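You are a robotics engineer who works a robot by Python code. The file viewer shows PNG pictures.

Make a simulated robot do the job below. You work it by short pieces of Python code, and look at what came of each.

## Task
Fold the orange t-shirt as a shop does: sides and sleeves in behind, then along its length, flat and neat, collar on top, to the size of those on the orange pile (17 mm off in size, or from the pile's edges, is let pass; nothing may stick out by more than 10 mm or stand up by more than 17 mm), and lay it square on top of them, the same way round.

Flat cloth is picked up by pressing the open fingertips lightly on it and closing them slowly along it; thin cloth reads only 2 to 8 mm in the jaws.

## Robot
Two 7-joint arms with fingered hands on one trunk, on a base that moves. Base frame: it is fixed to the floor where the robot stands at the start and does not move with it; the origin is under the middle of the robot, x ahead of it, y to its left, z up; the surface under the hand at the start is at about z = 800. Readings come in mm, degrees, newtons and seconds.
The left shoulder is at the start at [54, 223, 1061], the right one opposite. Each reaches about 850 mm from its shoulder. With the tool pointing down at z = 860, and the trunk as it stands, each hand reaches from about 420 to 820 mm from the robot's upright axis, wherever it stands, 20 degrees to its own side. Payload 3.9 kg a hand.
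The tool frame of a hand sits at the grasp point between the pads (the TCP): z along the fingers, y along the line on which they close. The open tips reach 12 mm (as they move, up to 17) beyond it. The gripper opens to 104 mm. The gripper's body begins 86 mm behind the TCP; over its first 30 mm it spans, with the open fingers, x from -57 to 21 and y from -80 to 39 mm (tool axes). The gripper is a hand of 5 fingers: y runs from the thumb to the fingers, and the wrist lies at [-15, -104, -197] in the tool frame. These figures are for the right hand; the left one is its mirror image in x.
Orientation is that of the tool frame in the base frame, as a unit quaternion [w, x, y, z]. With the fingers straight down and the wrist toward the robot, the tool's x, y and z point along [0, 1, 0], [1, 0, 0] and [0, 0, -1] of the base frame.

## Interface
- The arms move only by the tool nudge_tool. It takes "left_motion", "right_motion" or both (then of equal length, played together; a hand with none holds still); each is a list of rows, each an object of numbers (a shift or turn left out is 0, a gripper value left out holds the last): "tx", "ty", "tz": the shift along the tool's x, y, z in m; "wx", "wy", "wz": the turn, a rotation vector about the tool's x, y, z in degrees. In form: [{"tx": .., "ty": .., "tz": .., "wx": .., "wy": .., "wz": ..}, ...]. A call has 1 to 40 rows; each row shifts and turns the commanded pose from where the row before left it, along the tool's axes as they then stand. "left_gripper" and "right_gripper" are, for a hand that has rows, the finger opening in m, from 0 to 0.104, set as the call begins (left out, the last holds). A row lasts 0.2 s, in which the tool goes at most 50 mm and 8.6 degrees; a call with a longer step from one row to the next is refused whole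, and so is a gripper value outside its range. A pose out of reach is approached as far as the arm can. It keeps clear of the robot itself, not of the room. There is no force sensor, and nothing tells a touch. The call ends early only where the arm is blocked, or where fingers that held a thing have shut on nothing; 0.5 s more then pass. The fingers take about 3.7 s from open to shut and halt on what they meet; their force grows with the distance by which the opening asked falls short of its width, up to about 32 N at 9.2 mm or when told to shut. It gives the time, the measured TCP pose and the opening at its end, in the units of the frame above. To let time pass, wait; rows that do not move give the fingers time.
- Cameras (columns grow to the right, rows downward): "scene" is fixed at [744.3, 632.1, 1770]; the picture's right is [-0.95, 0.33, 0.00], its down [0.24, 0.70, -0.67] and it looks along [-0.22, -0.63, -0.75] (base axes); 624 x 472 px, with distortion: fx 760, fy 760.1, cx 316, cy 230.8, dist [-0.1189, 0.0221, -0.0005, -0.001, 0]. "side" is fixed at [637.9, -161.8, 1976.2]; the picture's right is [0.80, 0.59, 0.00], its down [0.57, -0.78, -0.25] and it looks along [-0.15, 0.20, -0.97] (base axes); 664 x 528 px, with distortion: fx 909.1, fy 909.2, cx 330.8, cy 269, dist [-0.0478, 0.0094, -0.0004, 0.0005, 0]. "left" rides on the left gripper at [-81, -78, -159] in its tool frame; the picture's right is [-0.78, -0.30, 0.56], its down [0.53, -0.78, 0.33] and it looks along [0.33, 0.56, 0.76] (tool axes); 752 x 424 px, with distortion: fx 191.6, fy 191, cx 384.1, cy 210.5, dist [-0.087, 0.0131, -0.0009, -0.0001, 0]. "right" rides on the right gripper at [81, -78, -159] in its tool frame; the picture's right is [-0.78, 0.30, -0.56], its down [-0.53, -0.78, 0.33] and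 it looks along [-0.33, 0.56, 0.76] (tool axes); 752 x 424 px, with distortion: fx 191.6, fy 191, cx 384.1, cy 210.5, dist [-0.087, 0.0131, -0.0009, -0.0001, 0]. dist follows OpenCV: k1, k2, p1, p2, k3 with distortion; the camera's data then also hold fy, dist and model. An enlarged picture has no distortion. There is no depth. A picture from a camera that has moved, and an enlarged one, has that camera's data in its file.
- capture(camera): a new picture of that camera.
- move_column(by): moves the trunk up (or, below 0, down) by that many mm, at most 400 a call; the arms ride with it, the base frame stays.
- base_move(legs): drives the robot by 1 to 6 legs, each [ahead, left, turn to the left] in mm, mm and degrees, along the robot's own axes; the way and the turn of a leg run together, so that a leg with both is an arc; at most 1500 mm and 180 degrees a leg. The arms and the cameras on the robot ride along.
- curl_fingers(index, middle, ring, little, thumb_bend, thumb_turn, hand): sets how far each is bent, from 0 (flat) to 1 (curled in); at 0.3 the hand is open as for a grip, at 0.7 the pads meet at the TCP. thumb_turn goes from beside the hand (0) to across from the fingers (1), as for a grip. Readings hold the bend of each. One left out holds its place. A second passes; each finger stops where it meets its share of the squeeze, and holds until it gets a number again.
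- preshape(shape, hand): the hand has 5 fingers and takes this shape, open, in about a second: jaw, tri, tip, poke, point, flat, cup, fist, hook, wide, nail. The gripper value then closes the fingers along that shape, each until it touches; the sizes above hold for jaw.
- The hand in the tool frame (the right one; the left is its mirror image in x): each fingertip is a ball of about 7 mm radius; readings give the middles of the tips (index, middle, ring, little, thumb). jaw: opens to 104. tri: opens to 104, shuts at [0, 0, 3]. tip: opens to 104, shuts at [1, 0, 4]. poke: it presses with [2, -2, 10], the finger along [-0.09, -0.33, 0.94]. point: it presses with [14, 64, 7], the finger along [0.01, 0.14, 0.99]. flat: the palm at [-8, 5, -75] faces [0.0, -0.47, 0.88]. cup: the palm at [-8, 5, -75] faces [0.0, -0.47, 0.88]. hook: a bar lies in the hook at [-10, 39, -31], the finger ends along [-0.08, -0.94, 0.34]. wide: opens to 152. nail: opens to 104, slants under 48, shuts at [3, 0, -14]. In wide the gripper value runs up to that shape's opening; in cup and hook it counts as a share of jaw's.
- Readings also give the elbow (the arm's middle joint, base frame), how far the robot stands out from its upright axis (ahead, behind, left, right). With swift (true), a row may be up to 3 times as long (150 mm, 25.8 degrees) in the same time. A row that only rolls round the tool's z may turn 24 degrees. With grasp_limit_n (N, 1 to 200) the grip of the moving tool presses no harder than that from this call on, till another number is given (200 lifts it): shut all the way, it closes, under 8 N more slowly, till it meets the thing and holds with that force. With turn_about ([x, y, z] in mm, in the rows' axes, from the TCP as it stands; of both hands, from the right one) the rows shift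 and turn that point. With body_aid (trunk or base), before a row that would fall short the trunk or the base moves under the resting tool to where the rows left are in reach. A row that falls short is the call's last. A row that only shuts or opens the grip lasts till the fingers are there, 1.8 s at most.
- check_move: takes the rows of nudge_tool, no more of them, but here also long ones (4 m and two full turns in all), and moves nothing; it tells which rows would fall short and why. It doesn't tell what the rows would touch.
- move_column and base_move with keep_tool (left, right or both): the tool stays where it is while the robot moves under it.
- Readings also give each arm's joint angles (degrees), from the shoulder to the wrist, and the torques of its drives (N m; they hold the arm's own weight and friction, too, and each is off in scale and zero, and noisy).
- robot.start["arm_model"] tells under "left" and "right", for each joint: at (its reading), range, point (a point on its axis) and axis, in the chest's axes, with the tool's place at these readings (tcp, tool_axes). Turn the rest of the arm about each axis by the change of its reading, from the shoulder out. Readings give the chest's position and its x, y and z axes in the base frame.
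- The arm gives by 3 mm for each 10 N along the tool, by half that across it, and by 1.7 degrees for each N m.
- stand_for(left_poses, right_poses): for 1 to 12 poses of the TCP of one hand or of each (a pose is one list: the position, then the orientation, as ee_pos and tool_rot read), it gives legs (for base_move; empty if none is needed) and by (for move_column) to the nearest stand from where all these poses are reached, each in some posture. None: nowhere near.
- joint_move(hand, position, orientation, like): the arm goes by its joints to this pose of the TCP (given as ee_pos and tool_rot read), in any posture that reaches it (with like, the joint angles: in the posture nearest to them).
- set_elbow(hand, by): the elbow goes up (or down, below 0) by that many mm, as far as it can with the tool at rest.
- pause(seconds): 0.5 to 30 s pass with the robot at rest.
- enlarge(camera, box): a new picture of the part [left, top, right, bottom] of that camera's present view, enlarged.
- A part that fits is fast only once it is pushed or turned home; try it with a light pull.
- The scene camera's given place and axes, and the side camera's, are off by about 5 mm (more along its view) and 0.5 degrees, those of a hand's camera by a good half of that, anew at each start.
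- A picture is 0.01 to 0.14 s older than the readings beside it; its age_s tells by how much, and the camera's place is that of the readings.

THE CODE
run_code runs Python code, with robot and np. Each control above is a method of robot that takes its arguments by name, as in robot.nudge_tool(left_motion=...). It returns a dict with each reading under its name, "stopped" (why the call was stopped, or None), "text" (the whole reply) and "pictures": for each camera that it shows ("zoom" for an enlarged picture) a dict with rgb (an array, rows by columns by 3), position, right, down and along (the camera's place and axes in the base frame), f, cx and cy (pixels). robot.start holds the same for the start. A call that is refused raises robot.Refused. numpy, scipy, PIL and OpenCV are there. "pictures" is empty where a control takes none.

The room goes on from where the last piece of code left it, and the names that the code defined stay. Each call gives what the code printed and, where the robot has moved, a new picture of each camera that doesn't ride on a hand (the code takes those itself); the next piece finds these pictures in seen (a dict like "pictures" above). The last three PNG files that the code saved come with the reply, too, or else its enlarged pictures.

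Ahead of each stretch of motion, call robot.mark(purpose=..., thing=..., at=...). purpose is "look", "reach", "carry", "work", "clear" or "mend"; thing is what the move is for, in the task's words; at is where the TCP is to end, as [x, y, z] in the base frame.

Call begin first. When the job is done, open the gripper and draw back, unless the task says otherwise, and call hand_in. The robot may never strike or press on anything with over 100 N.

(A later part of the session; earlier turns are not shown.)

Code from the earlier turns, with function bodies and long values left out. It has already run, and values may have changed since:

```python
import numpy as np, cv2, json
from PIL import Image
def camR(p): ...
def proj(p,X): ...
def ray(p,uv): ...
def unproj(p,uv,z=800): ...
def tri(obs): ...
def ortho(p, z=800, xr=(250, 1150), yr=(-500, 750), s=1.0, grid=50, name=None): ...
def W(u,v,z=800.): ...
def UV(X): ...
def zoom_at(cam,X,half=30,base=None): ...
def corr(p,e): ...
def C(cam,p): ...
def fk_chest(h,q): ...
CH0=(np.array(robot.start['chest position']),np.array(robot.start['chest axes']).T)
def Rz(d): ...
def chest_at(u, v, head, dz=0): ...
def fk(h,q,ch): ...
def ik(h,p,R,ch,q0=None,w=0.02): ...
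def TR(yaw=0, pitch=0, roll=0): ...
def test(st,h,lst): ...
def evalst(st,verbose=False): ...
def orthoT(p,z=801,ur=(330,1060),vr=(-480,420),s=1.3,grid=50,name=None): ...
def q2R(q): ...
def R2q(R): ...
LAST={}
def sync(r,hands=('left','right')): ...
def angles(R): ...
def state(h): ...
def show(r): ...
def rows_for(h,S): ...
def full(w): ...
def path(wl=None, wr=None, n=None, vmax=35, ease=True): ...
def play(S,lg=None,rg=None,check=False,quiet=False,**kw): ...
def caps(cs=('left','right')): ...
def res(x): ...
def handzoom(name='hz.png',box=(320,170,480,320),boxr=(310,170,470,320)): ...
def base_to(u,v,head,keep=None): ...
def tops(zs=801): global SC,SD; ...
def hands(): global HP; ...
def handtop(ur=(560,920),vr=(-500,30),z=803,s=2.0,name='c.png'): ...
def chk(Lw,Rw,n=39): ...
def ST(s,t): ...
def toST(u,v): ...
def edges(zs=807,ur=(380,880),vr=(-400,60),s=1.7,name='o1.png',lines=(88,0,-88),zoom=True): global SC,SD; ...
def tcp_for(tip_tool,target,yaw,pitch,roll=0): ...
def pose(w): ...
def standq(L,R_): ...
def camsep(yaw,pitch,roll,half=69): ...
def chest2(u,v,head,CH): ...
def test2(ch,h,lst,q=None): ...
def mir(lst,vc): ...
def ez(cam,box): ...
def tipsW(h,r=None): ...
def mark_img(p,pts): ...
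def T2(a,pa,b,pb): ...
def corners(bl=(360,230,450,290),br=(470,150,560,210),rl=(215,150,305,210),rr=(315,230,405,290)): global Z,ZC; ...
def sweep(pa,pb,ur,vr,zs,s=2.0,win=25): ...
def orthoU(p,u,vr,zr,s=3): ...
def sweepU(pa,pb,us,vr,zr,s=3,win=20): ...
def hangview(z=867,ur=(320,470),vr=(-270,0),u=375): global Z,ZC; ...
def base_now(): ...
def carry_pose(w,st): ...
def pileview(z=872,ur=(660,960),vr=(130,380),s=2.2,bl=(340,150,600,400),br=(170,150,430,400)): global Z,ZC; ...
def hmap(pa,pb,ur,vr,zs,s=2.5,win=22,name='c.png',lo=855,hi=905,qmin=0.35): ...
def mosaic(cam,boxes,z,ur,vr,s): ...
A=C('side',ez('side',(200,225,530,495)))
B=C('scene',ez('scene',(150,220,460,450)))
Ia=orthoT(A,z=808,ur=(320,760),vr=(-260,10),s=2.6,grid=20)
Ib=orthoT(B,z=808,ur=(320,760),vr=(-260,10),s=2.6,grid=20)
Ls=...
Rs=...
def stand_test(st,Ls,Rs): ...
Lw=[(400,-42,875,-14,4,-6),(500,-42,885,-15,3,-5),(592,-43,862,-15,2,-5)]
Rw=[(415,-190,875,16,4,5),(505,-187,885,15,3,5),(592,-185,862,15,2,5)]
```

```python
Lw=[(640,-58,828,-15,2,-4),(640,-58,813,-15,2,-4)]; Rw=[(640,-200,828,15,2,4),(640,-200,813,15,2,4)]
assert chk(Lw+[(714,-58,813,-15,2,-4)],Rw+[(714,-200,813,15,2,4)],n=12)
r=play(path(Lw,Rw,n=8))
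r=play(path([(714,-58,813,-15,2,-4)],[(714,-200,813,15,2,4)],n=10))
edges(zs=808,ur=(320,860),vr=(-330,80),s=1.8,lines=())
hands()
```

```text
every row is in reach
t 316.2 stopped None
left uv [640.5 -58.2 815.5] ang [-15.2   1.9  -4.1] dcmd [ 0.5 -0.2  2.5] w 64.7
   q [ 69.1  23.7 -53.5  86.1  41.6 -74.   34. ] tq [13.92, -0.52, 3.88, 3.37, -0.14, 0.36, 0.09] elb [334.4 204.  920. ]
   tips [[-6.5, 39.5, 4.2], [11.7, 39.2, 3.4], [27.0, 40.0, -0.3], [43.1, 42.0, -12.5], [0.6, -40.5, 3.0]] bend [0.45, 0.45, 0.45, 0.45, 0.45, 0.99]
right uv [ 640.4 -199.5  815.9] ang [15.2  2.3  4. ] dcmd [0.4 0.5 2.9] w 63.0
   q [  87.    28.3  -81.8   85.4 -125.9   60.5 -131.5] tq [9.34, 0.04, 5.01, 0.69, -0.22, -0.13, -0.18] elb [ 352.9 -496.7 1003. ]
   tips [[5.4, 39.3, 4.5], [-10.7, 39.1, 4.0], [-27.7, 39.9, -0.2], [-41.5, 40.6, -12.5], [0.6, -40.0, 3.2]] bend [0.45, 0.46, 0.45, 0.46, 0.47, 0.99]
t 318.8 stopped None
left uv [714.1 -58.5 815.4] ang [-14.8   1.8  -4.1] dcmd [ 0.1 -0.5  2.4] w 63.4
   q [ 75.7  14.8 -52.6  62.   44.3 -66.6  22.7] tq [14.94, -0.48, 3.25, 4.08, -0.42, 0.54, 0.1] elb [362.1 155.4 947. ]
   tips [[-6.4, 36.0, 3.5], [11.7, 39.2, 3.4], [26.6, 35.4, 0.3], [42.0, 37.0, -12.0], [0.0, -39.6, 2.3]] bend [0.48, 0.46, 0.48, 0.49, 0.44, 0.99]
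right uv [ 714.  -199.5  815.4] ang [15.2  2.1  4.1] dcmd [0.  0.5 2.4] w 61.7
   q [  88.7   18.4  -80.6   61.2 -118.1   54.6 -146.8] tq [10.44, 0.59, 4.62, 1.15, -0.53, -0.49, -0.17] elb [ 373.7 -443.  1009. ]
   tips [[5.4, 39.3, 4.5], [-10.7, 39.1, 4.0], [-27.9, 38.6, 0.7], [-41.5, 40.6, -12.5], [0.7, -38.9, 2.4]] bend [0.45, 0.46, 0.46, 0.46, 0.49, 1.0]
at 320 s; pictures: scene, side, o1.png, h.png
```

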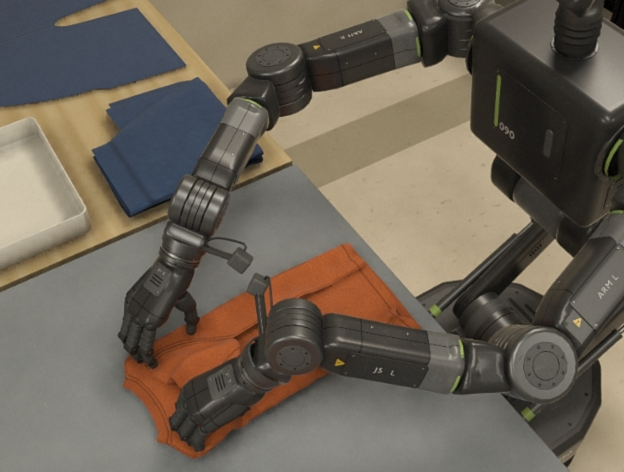

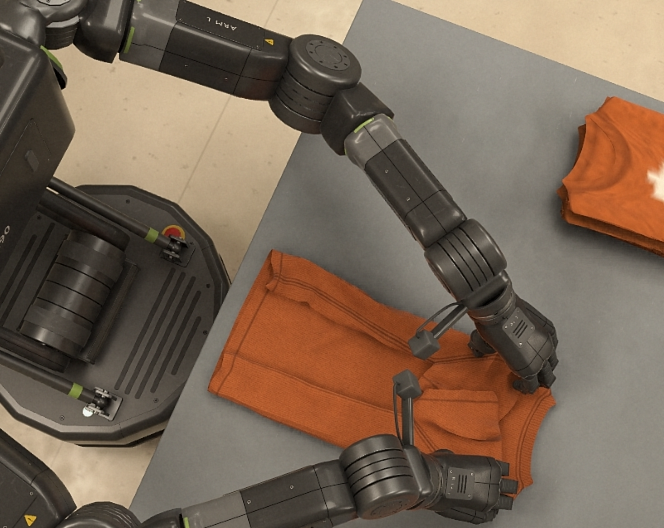

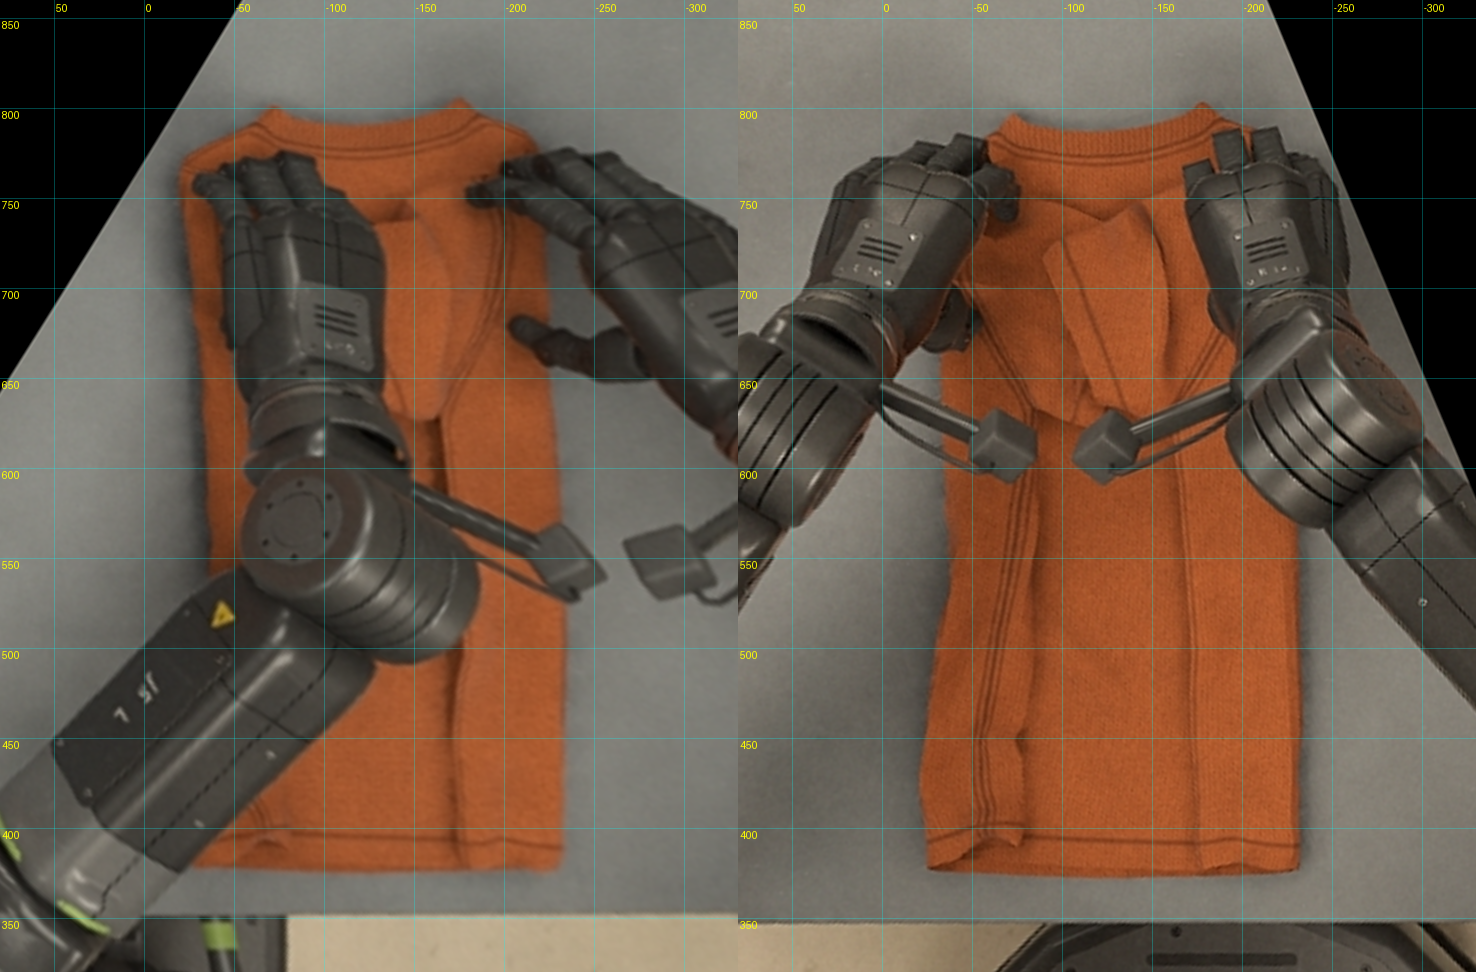

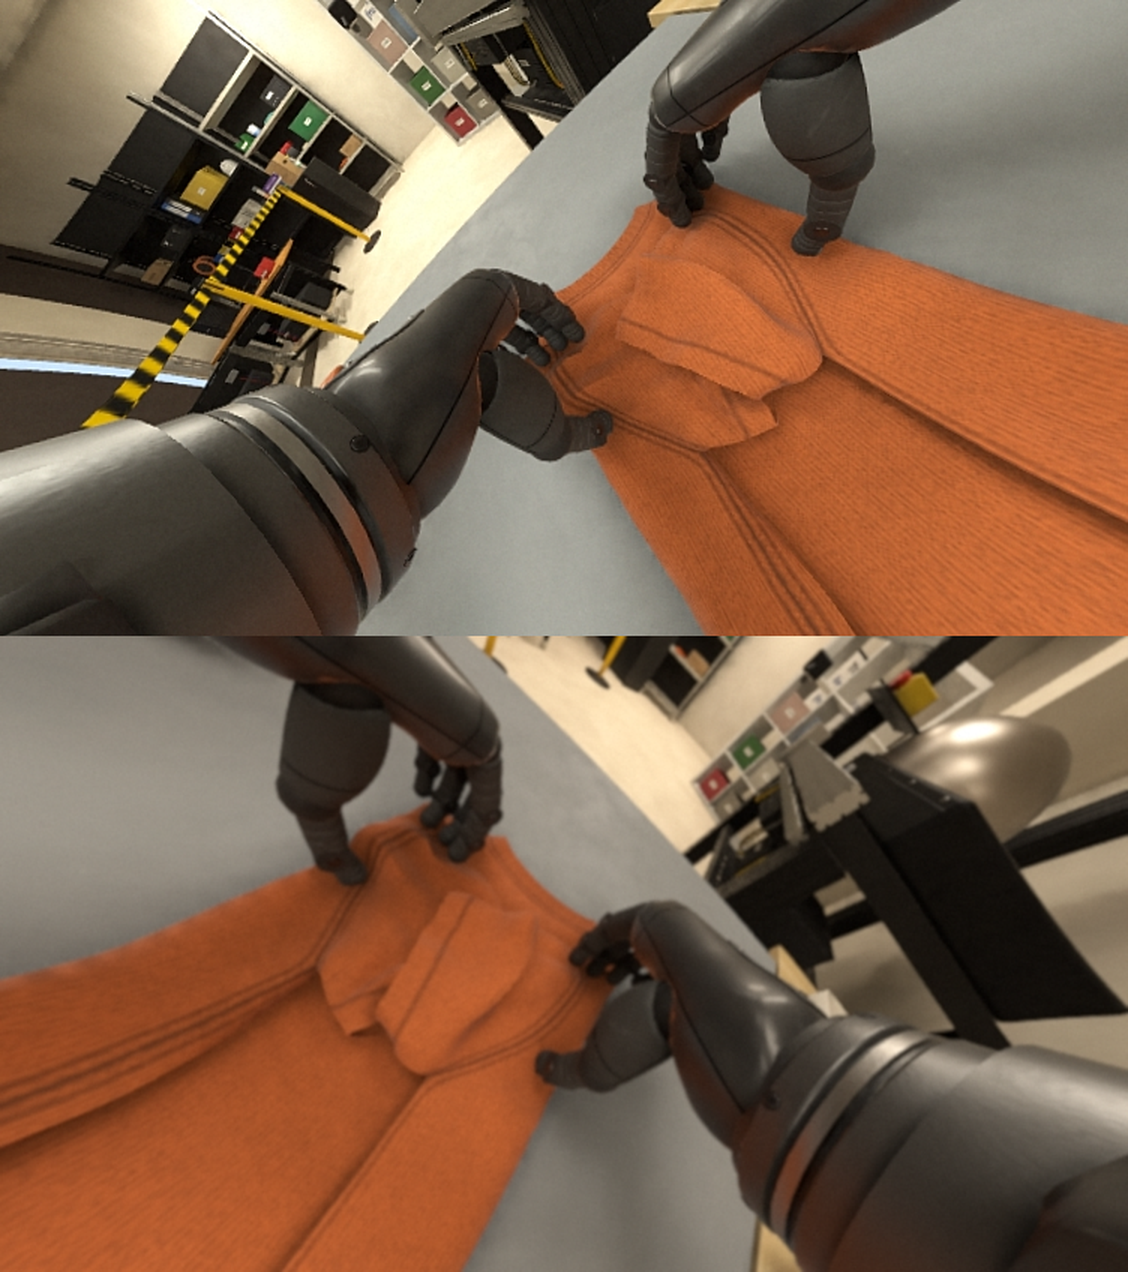

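```python
robot.mark(purpose='mend',thing='orange t-shirt right sleeve',at=W(671,-35,822).tolist())
Lw=[(714,-58,838,-17,2,-4),(695,-66,856,-45,-4,-2),(672,-83,845,-70,-10,0),(671,-83,823.5,-70,-10,0)]
assert chk(Lw+[(671,-35,822,-70,-10,0)],None,n=25)
r=play(path(Lw,None))
print(UV(tipsW('left')))
r=play(path([(671,-60,823,-70,-10,0),(671,-35,822,-70,-10,0)],None,n=8))
print(UV(tipsW('left')))
edges(zs=808,ur=(320,860),vr=(-330,80),s=1.8,lines=())
hands()
```

```text
every row is in reach
t 322.8 stopped None
left uv [671.4 -83.3 823.8] ang [-70.   -9.8  -0.2] dcmd [ 0.4 -0.3  0.3] w 61.4
   q [ 84.4   5.3 -50.4  39.8  69.8 -81.5 -44. ] tq [17.0, -0.75, 3.28, 4.89, 0.27, 0.3, 0.21] elb [382.5 102.4 992. ]
   tips [[-6.5, 39.4, 4.2], [11.7, 39.2, 3.4], [27.4, 39.1, -0.3], [42.8, 41.6, -11.9], [-0.2, -40.1, 2.0]] bend [0.46, 0.46, 0.45, 0.45, 0.48, 0.99]
right uv [ 714.9 -199.8  815.9] ang [15.2  2.1  4.1] dcmd [0.9 0.2 2.9] w 64.4
   q [  88.8   18.5  -80.6   61.4 -118.1   54.7 -146.7] tq [9.97, 0.38, 3.86, 1.05, -0.43, -0.21, -0.18] elb [ 373.5 -444.  1009. ]
   tips [[5.4, 39.3, 4.5], [-10.7, 39.1, 4.0], [-27.9, 38.6, 0.7], [-41.5, 40.6, -12.5], [0.0, -40.2, 2.8]] bend [0.45, 0.45, 0.45, 0.46, 0.45, 0.99]
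[[ 678.3 -121.4  813. ]
 [ 695.4 -115.1  813.8]
 [ 710.4 -110.2  817.4]
 [ 726.4 -109.   828.3]
 [ 657.6  -45.9  828.6]]
t 324.8 stopped None
left uv [671.1 -34.4 822.2] ang [-70.   -9.8  -0.2] dcmd [0.1 0.6 0.2] w 65.3
   q [ 83.5  11.6 -51.3  43.6  73.1 -82.6 -46.2] tq [18.06, -0.9, 3.5, 4.01, 0.12, 0.27, 0.14] elb [378.6 138.2 988. ]
   tips [[-6.5, 39.4, 4.2], [10.6, 38.2, 3.3], [27.4, 39.1, -0.3], [42.8, 41.6, -11.9], [-0.3, -39.6, 2.7]] bend [0.45, 0.47, 0.45, 0.45, 0.44, 0.99]
right uv [ 714.9 -199.2  816.5] ang [15.1  2.1  4.1] dcmd [0.9 0.8 3.5] w 70.0
   q [  88.8   18.4  -80.5   61.3 -118.    54.7 -146.8] tq [9.51, 0.38, 3.44, 0.44, -0.28, 0.14, -0.37] elb [ 373.6 -444.  1010. ]
   tips [[5.4, 39.3, 4.5], [-11.7, 38.5, 3.0], [-28.2, 39.5, 0.3], [-41.5, 40.6, -12.5], [0.8, -40.5, 4.3]] bend [0.45, 0.46, 0.45, 0.46, 0.41, 1.0]
[[678.  -72.5 811.4]
 [693.7 -65.7 812.4]
 [710.  -61.3 815.8]
 [726.  -60.2 826.7]
 [657.3   2.5 826.3]]
at 325 s; pictures: scene, side, o1.png, h.png
```

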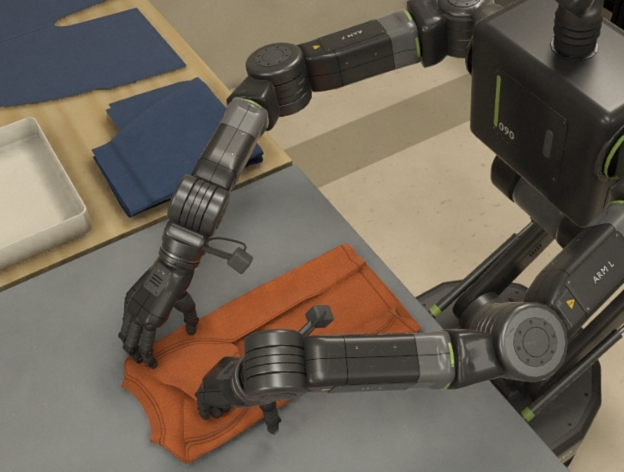

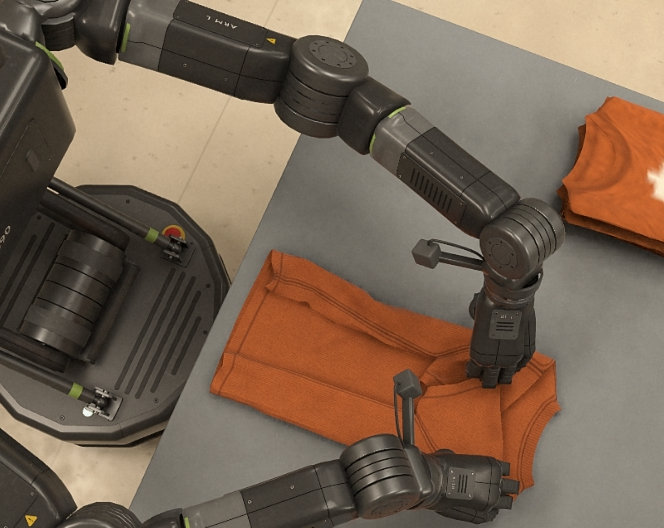

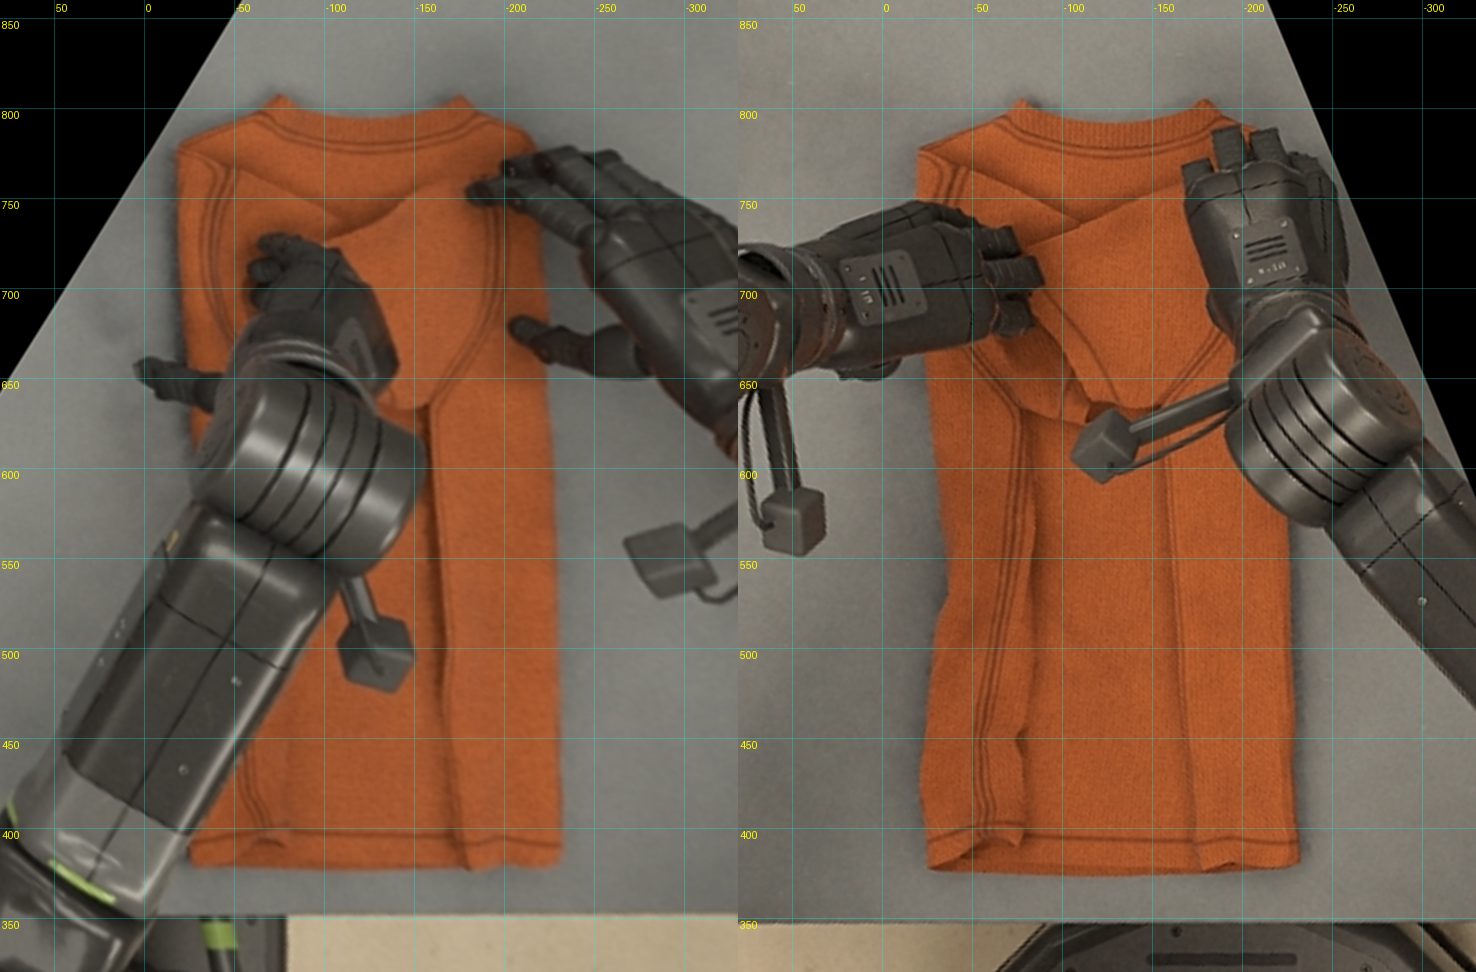

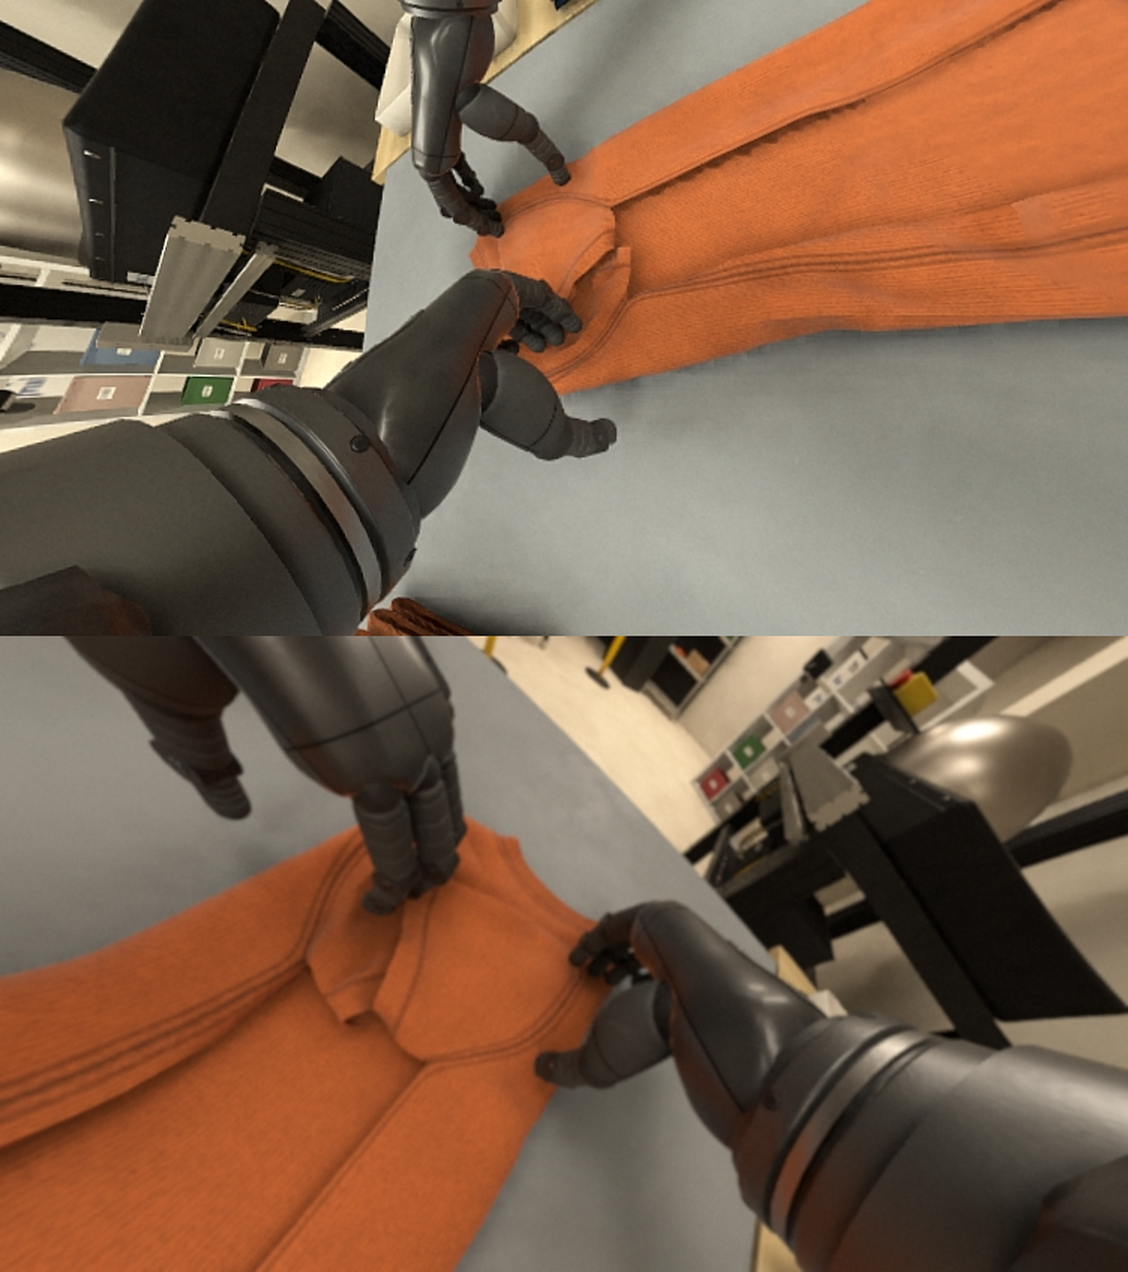

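```python
robot.mark(purpose='mend',thing='orange t-shirt left sleeve',at=W(671,30,820.5).tolist())
r=play(path([(671,-20,821,-70,-10,0),(671,30,820.5,-70,-10,0)],None,n=8))
print(UV(tipsW('left')))
edges(zs=808,ur=(320,860),vr=(-300,140),s=1.7,lines=())
hands()
```

```text
t 327.2 stopped None
left uv [671.   29.7 821.2] ang [-70.   -9.6  -0.2] dcmd [ 0.  -0.3  0.7] w 65.0
   q [ 82.3  18.  -48.8  44.9  74.5 -85.  -51.4] tq [16.84, 0.9, 3.01, 3.72, -0.13, 0.16, 0.08] elb [369.5 174.2 984. ]
   tips [[-6.5, 39.4, 4.2], [10.6, 38.2, 3.3], [27.4, 39.1, -0.3], [42.8, 41.6, -11.9], [-0.3, -39.6, 2.7]] bend [0.46, 0.46, 0.45, 0.45, 0.44, 0.99]
right uv [ 714.9 -199.3  815.5] ang [15.1  2.   4. ] dcmd [0.9 0.7 2.5] w 63.4
   q [  88.8   18.3  -80.6   61.2 -118.    54.7 -146.8] tq [10.26, 0.38, 4.34, 1.16, -0.15, -0.13, -0.22] elb [ 373.7 -443.  1009. ]
   tips [[5.4, 39.3, 4.5], [-9.4, 38.6, 4.2], [-27.9, 38.9, 0.0], [-41.5, 40.6, -12.5], [0.5, -40.0, 3.2]] bend [0.45, 0.45, 0.45, 0.46, 0.47, 0.99]
[[677.9  -8.4 810.5]
 [693.6  -1.6 811.5]
 [710.    2.8 814.8]
 [726.    3.9 825.8]
 [657.2  66.7 825.2]]
at 327 s; pictures: scene, side, o1.png, h.png
```

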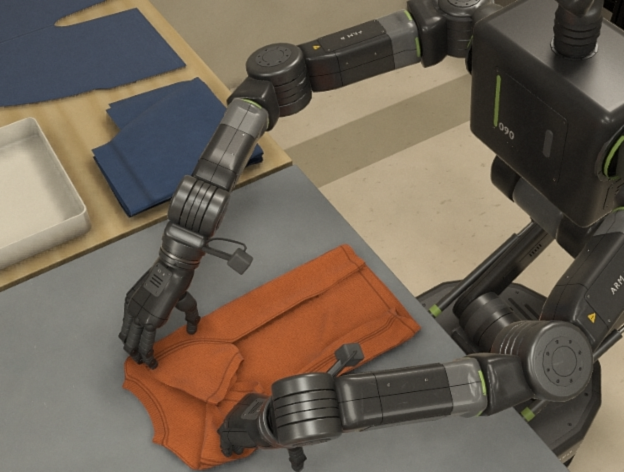

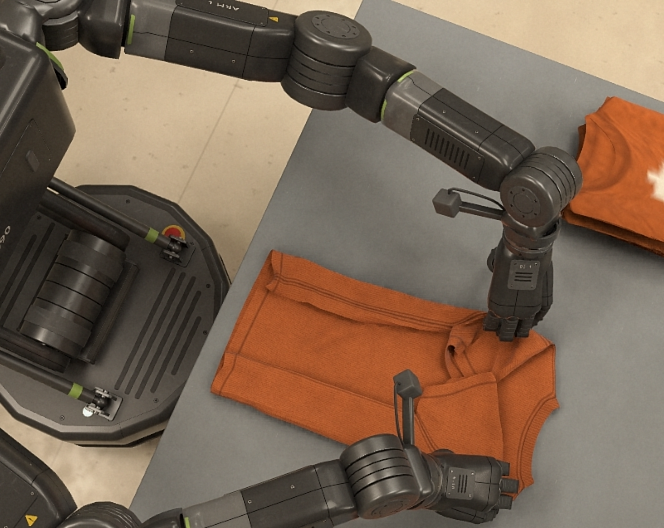

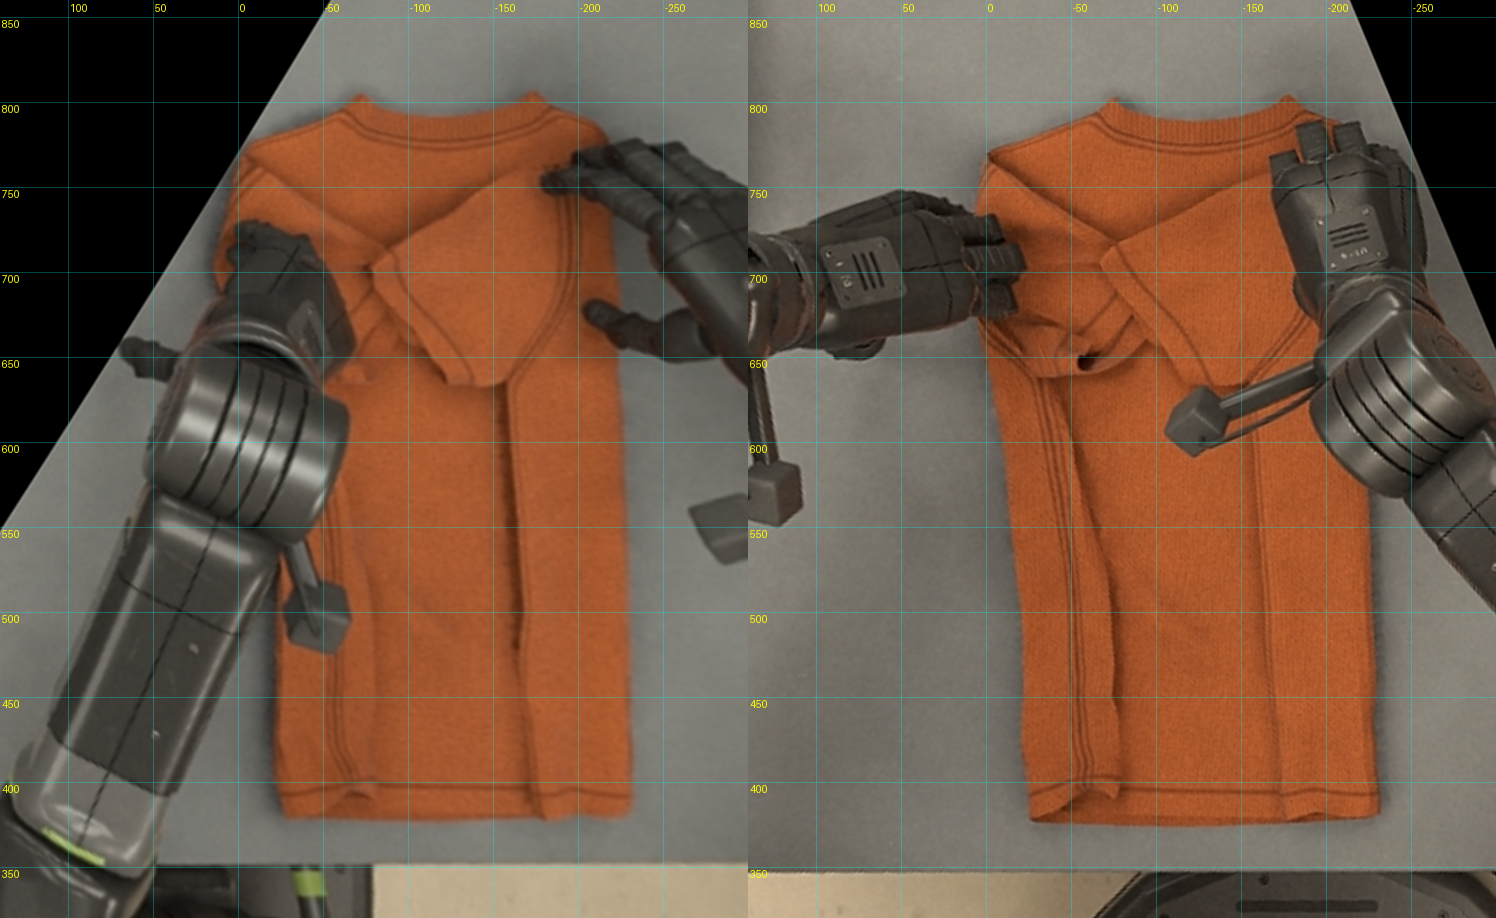

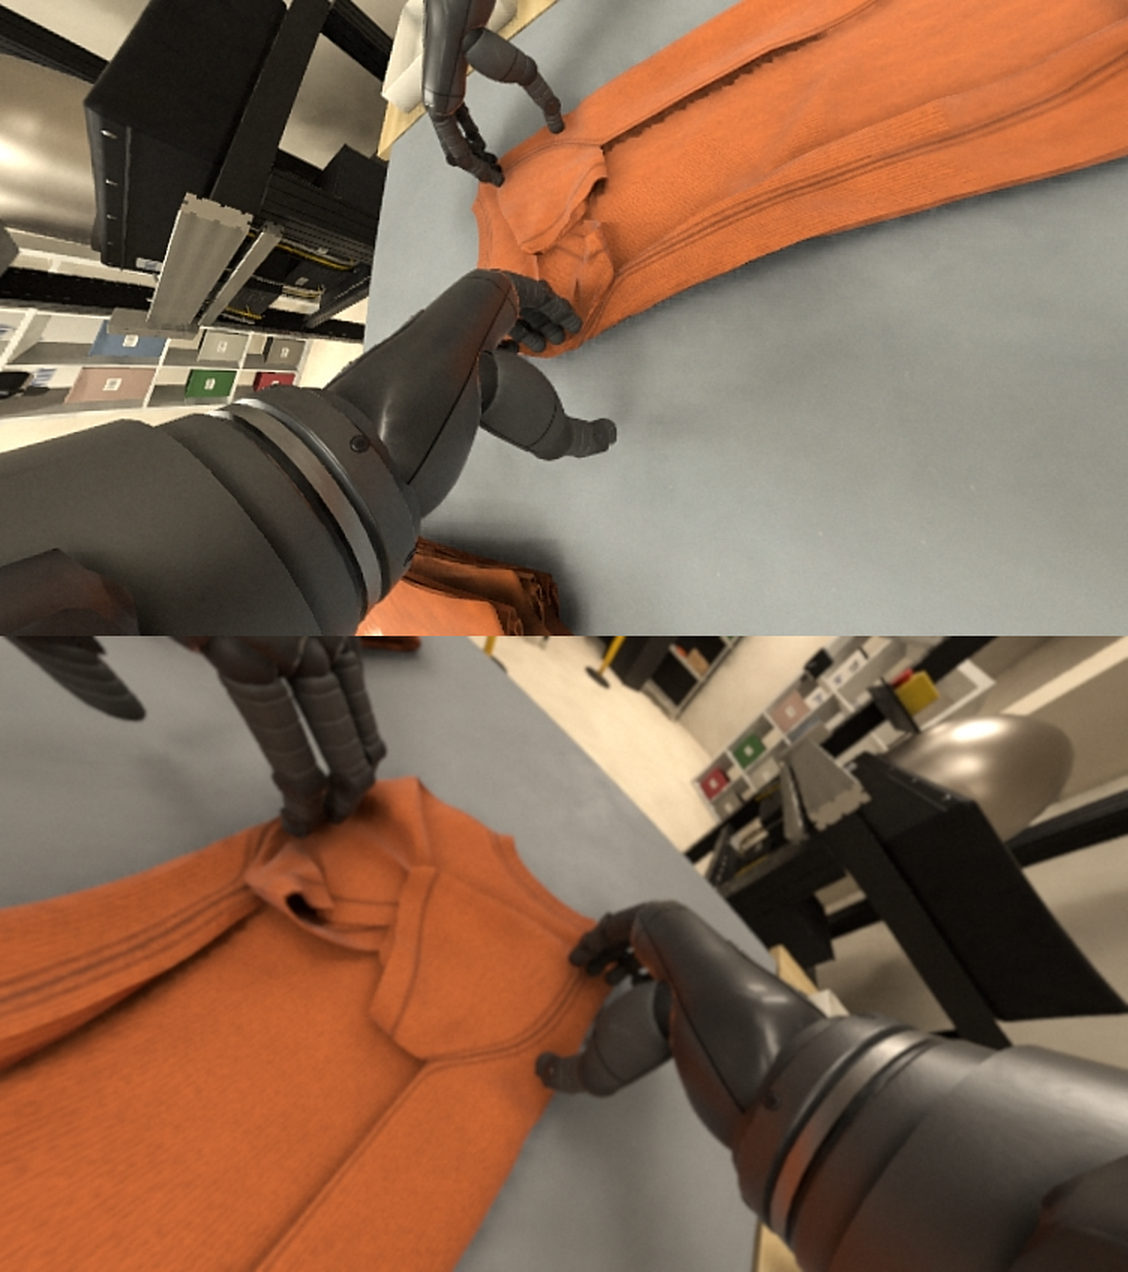

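```python
robot.mark(purpose='mend',thing='orange t-shirt left sleeve',at=W(660,140,820).tolist())
Lw=[(671,30,848,-70,-10,0),(663,-10,860,-70,-10,0),(656,-44,848,-70,-10,0),(656,-44,821,-70,-10,0)]
assert chk(Lw+[(660,140,820,-70,-10,0)],None,n=25)
r=play(path(Lw,None),quiet=True)
print(UV(tipsW('left')))
r=play(path([(658,40,820.5,-70,-10,0),(660,110,820,-70,-10,0)],None,n=13))
print(UV(tipsW('left')))
edges(zs=806,ur=(320,860),vr=(-270,180),s=1.65,lines=())
hands()
```

```text
every row is in reach
[[663.  -82.7 810.6]
 [678.7 -75.9 811.7]
 [695.  -71.6 815. ]
 [711.  -70.4 826. ]
 [642.2  -7.7 825.4]]
t 332.3 stopped None
left uv [659.6 110.6 819.6] ang [-70.   -9.8  -0.2] dcmd [-0.4  0.6 -0.4] w 65.0
   q [ 80.6  26.2 -46.4  47.1  76.7 -88.  -57.3] tq [17.47, 0.66, 3.32, 3.81, 0.17, 0.2, 0.1] elb [352.4 219.3 980. ]
   tips [[-6.3, 37.9, 4.0], [11.1, 38.7, 4.3], [27.4, 39.1, -0.3], [42.8, 41.6, -11.9], [-0.3, -39.6, 2.7]] bend [0.46, 0.46, 0.45, 0.45, 0.44, 0.99]
right uv [ 714.6 -199.   816.1] ang [15.1  2.   4.1] dcmd [0.6 1.  3.1] w 66.7
   q [  88.8   18.4  -80.5   61.2 -117.8   54.8 -146.9] tq [9.85, 0.12, 3.7, 1.08, -0.28, -0.07, -0.24] elb [ 373.7 -443.  1010. ]
   tips [[5.4, 39.3, 4.5], [-11.5, 39.0, 4.4], [-26.8, 38.7, -0.1], [-41.5, 40.6, -12.5], [0.5, -40.0, 3.2]] bend [0.45, 0.46, 0.45, 0.46, 0.43, 1.0]
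[[666.2  74.  809.3]
 [682.8  79.3 808.8]
 [698.5  83.7 813.2]
 [714.6  84.9 824.1]
 [645.8 147.6 823.7]]
at 332 s; pictures: scene, side, o1.png, h.png
```

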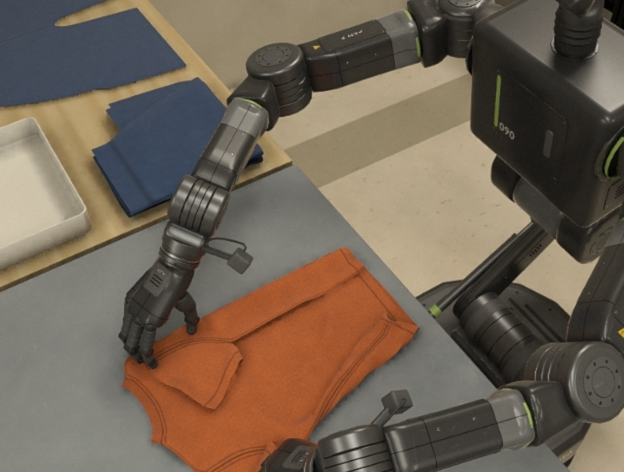

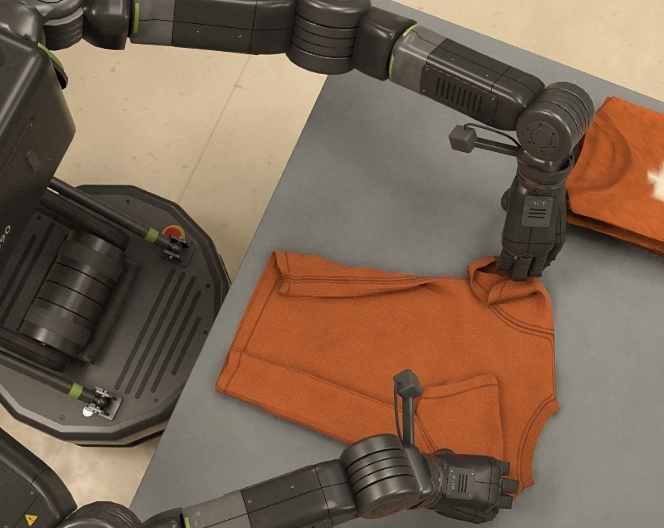

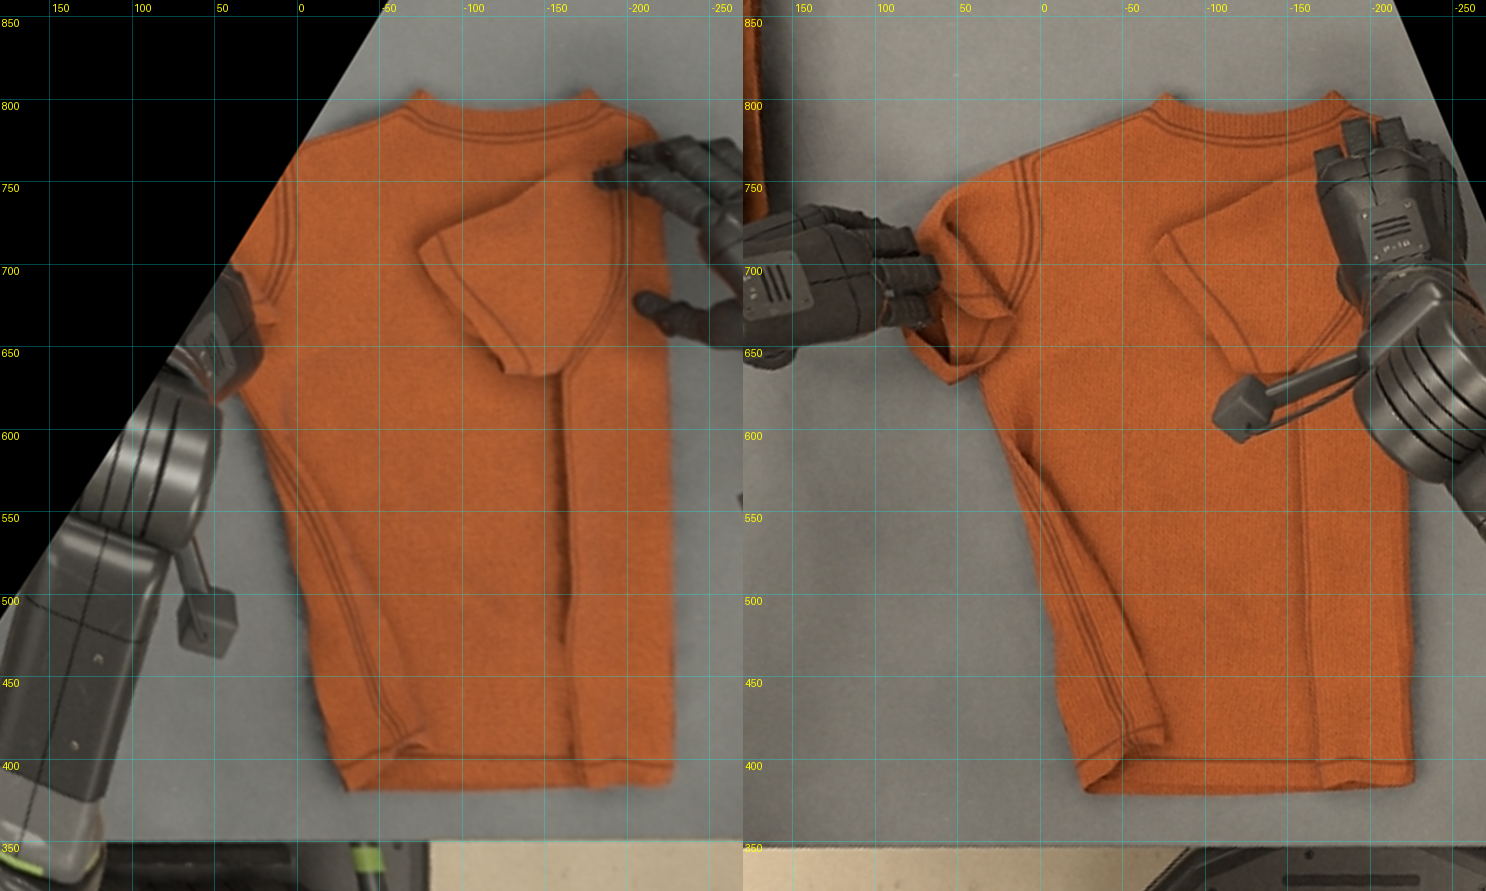

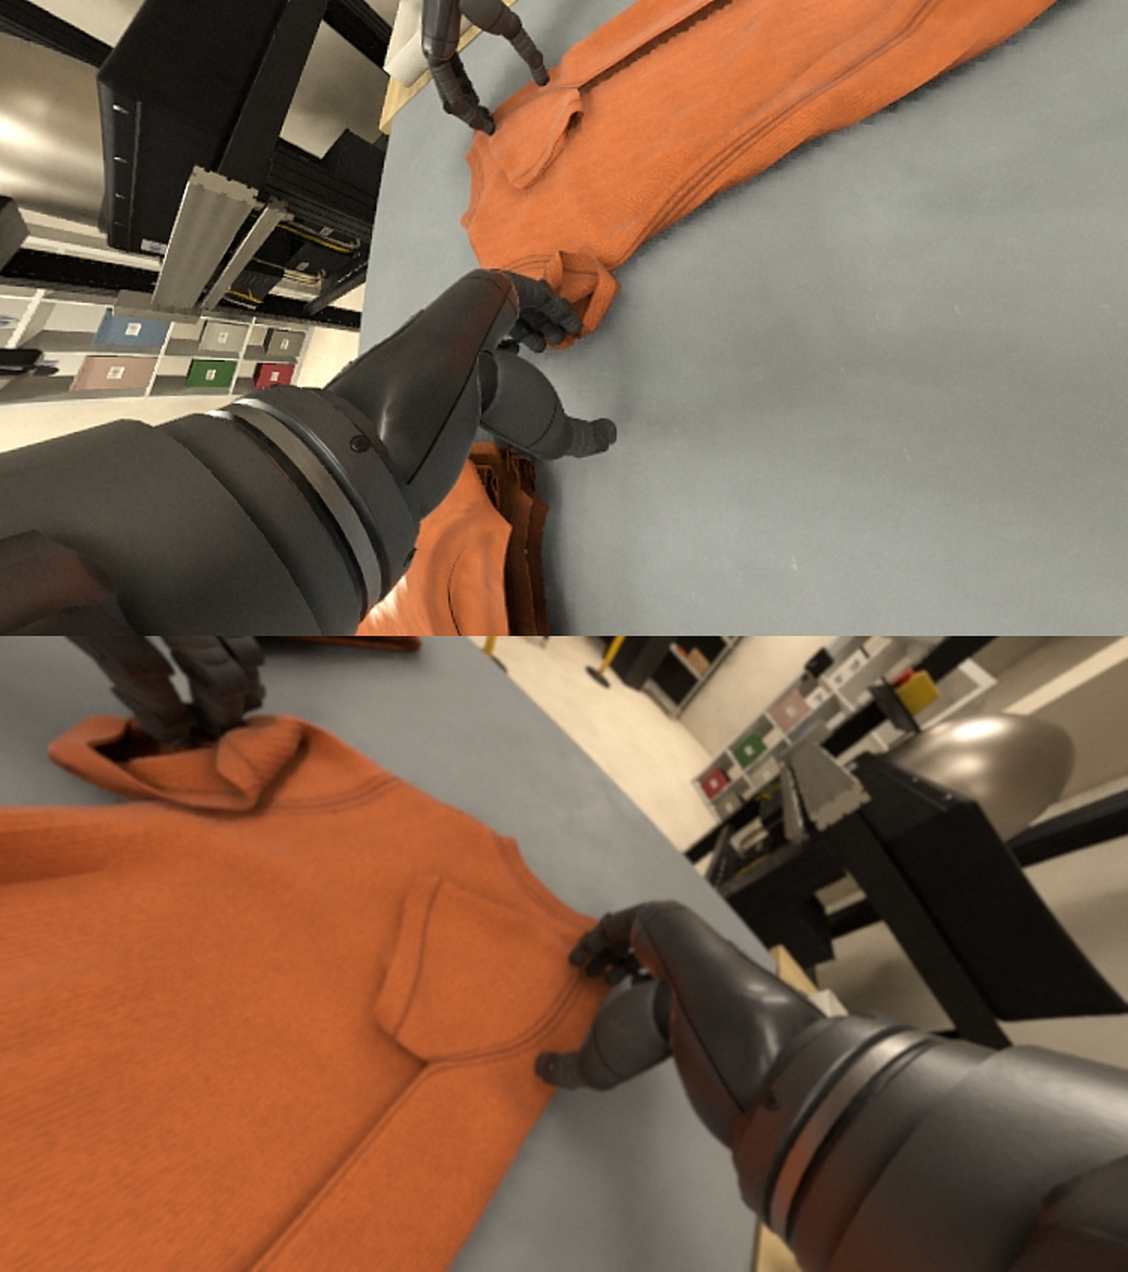

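```python
a=ez('side',(440,220,580,350)); b=ez('right',(20,20,220,150)); c=ez('left',(330,140,440,250))
def fit(im,h=700): I=Image.fromarray(im); return np.array(I.resize((int(I.width*h/I.height),h),Image.LANCZOS))
Image.fromarray(np.hstack([fit(a['rgb'],600),fit(c['rgb'],600)])).save('z.png'); Image.fromarray(b['rgb']).save('c.png')
```

```text
at 332 s; pictures: z.png, c.png
```

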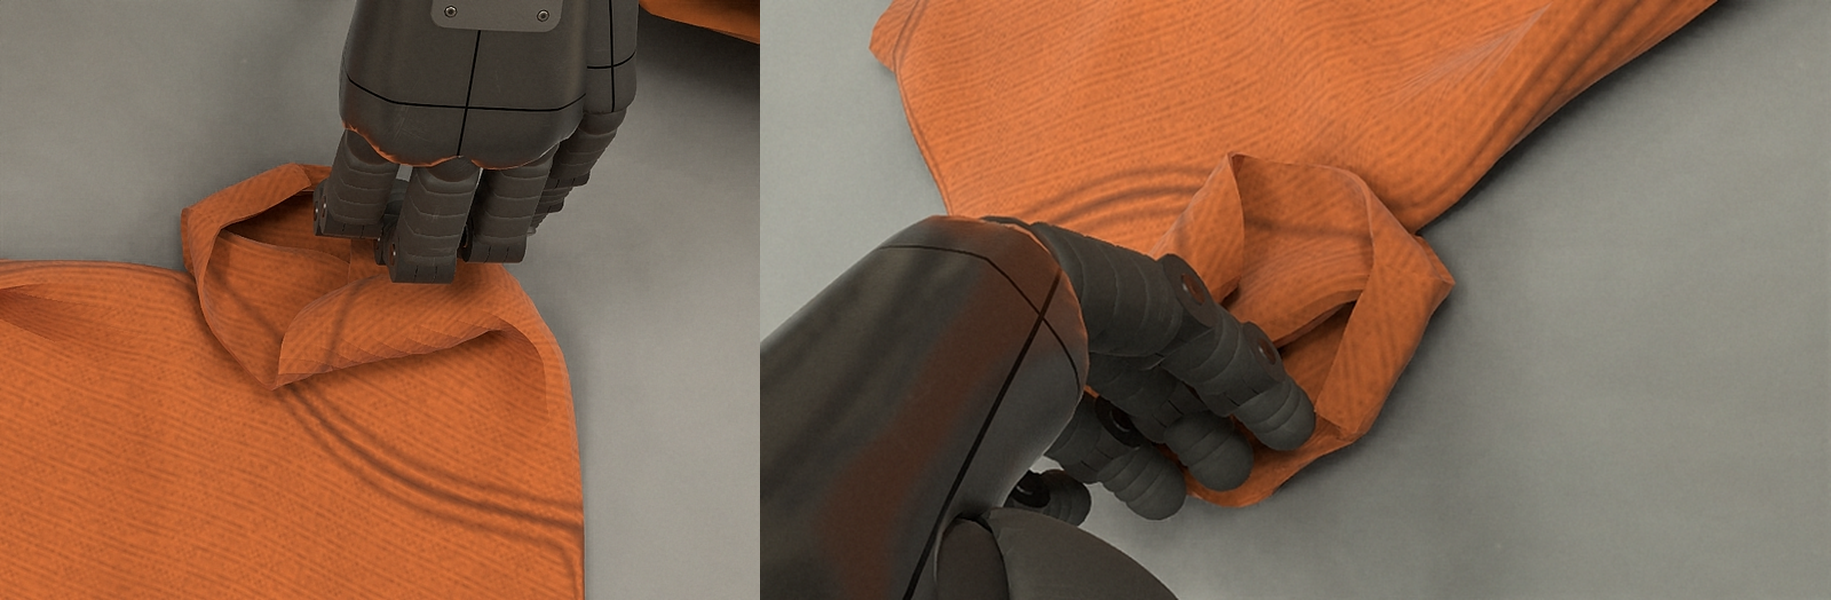

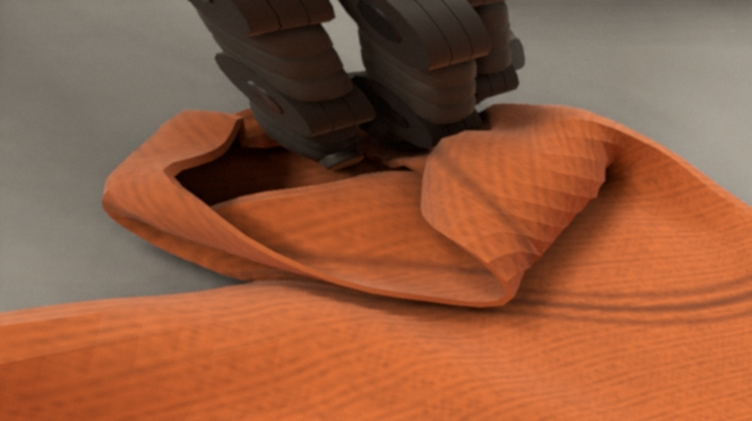

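```python
robot.mark(purpose='mend',thing='orange t-shirt left sleeve',at=W(676,140,820).tolist())
Lw=[(662,132,820,-70,-10,0),(662,138,832,-70,-10,0),(658,120,858,-70,-10,0),(652,70,862,-70,-10,0),(648,36,848,-70,-10,0),(648,36,822,-70,-10,0)]
L2=[(662,88,821,-70,-10,0),(676,140,819,-70,-10,0),(672,146,826,-70,-10,0),(655,140,856,-70,-10,0)]
assert chk(Lw+L2,None,n=35)
r=play(path(Lw,None,vmax=25),quiet=True)
r=play(path(L2,None,vmax=15))
edges(zs=806,ur=(320,860),vr=(-270,180),s=1.65,lines=())
a=ez('side',(440,220,580,350)); b=ez('right',(20,20,220,150)); c=ez('left',(330,140,460,280))
Image.fromarray(np.hstack([fit(a['rgb'],600),fit(c['rgb'],600)])).save('z.png'); Image.fromarray(b['rgb']).save('c.png')
```

```text
every row is in reach
t 338.3 stopped None
left uv [654.8 141.1 854.9] ang [-70.   -9.8  -0.2] dcmd [-0.2  1.1 -1.1] w 65.3
   q [ 84.3  29.5 -47.5  47.1  79.5 -91.6 -58.2] tq [18.18, 0.47, 4.24, 4.16, 0.48, 0.29, 0.12] elb [ 349.   235.5 1001. ]
   tips [[-4.1, 39.0, 3.8], [11.1, 38.7, 4.3], [27.4, 39.1, -0.3], [42.8, 41.6, -11.9], [-0.3, -39.6, 2.7]] bend [0.45, 0.46, 0.45, 0.45, 0.44, 0.99]
right uv [ 714.6 -199.   815.9] ang [15.1  1.9  3.9] dcmd [0.6 1.  2.9] w 65.7
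   q [  88.8   18.4  -80.5   61.2 -117.8   54.9 -146.9] tq [9.8, 0.22, 4.04, 1.22, -0.3, -0.14, -0.14] elb [ 373.5 -444.  1009. ]
   tips [[5.4, 39.3, 4.5], [-11.5, 39.0, 4.4], [-27.5, 39.6, 1.0], [-41.5, 40.6, -12.5], [-0.1, -39.6, 3.4]] bend [0.45, 0.46, 0.45, 0.46, 0.44, 1.0]
at 338 s; pictures: scene, side, o1.png, z.png, c.png
```

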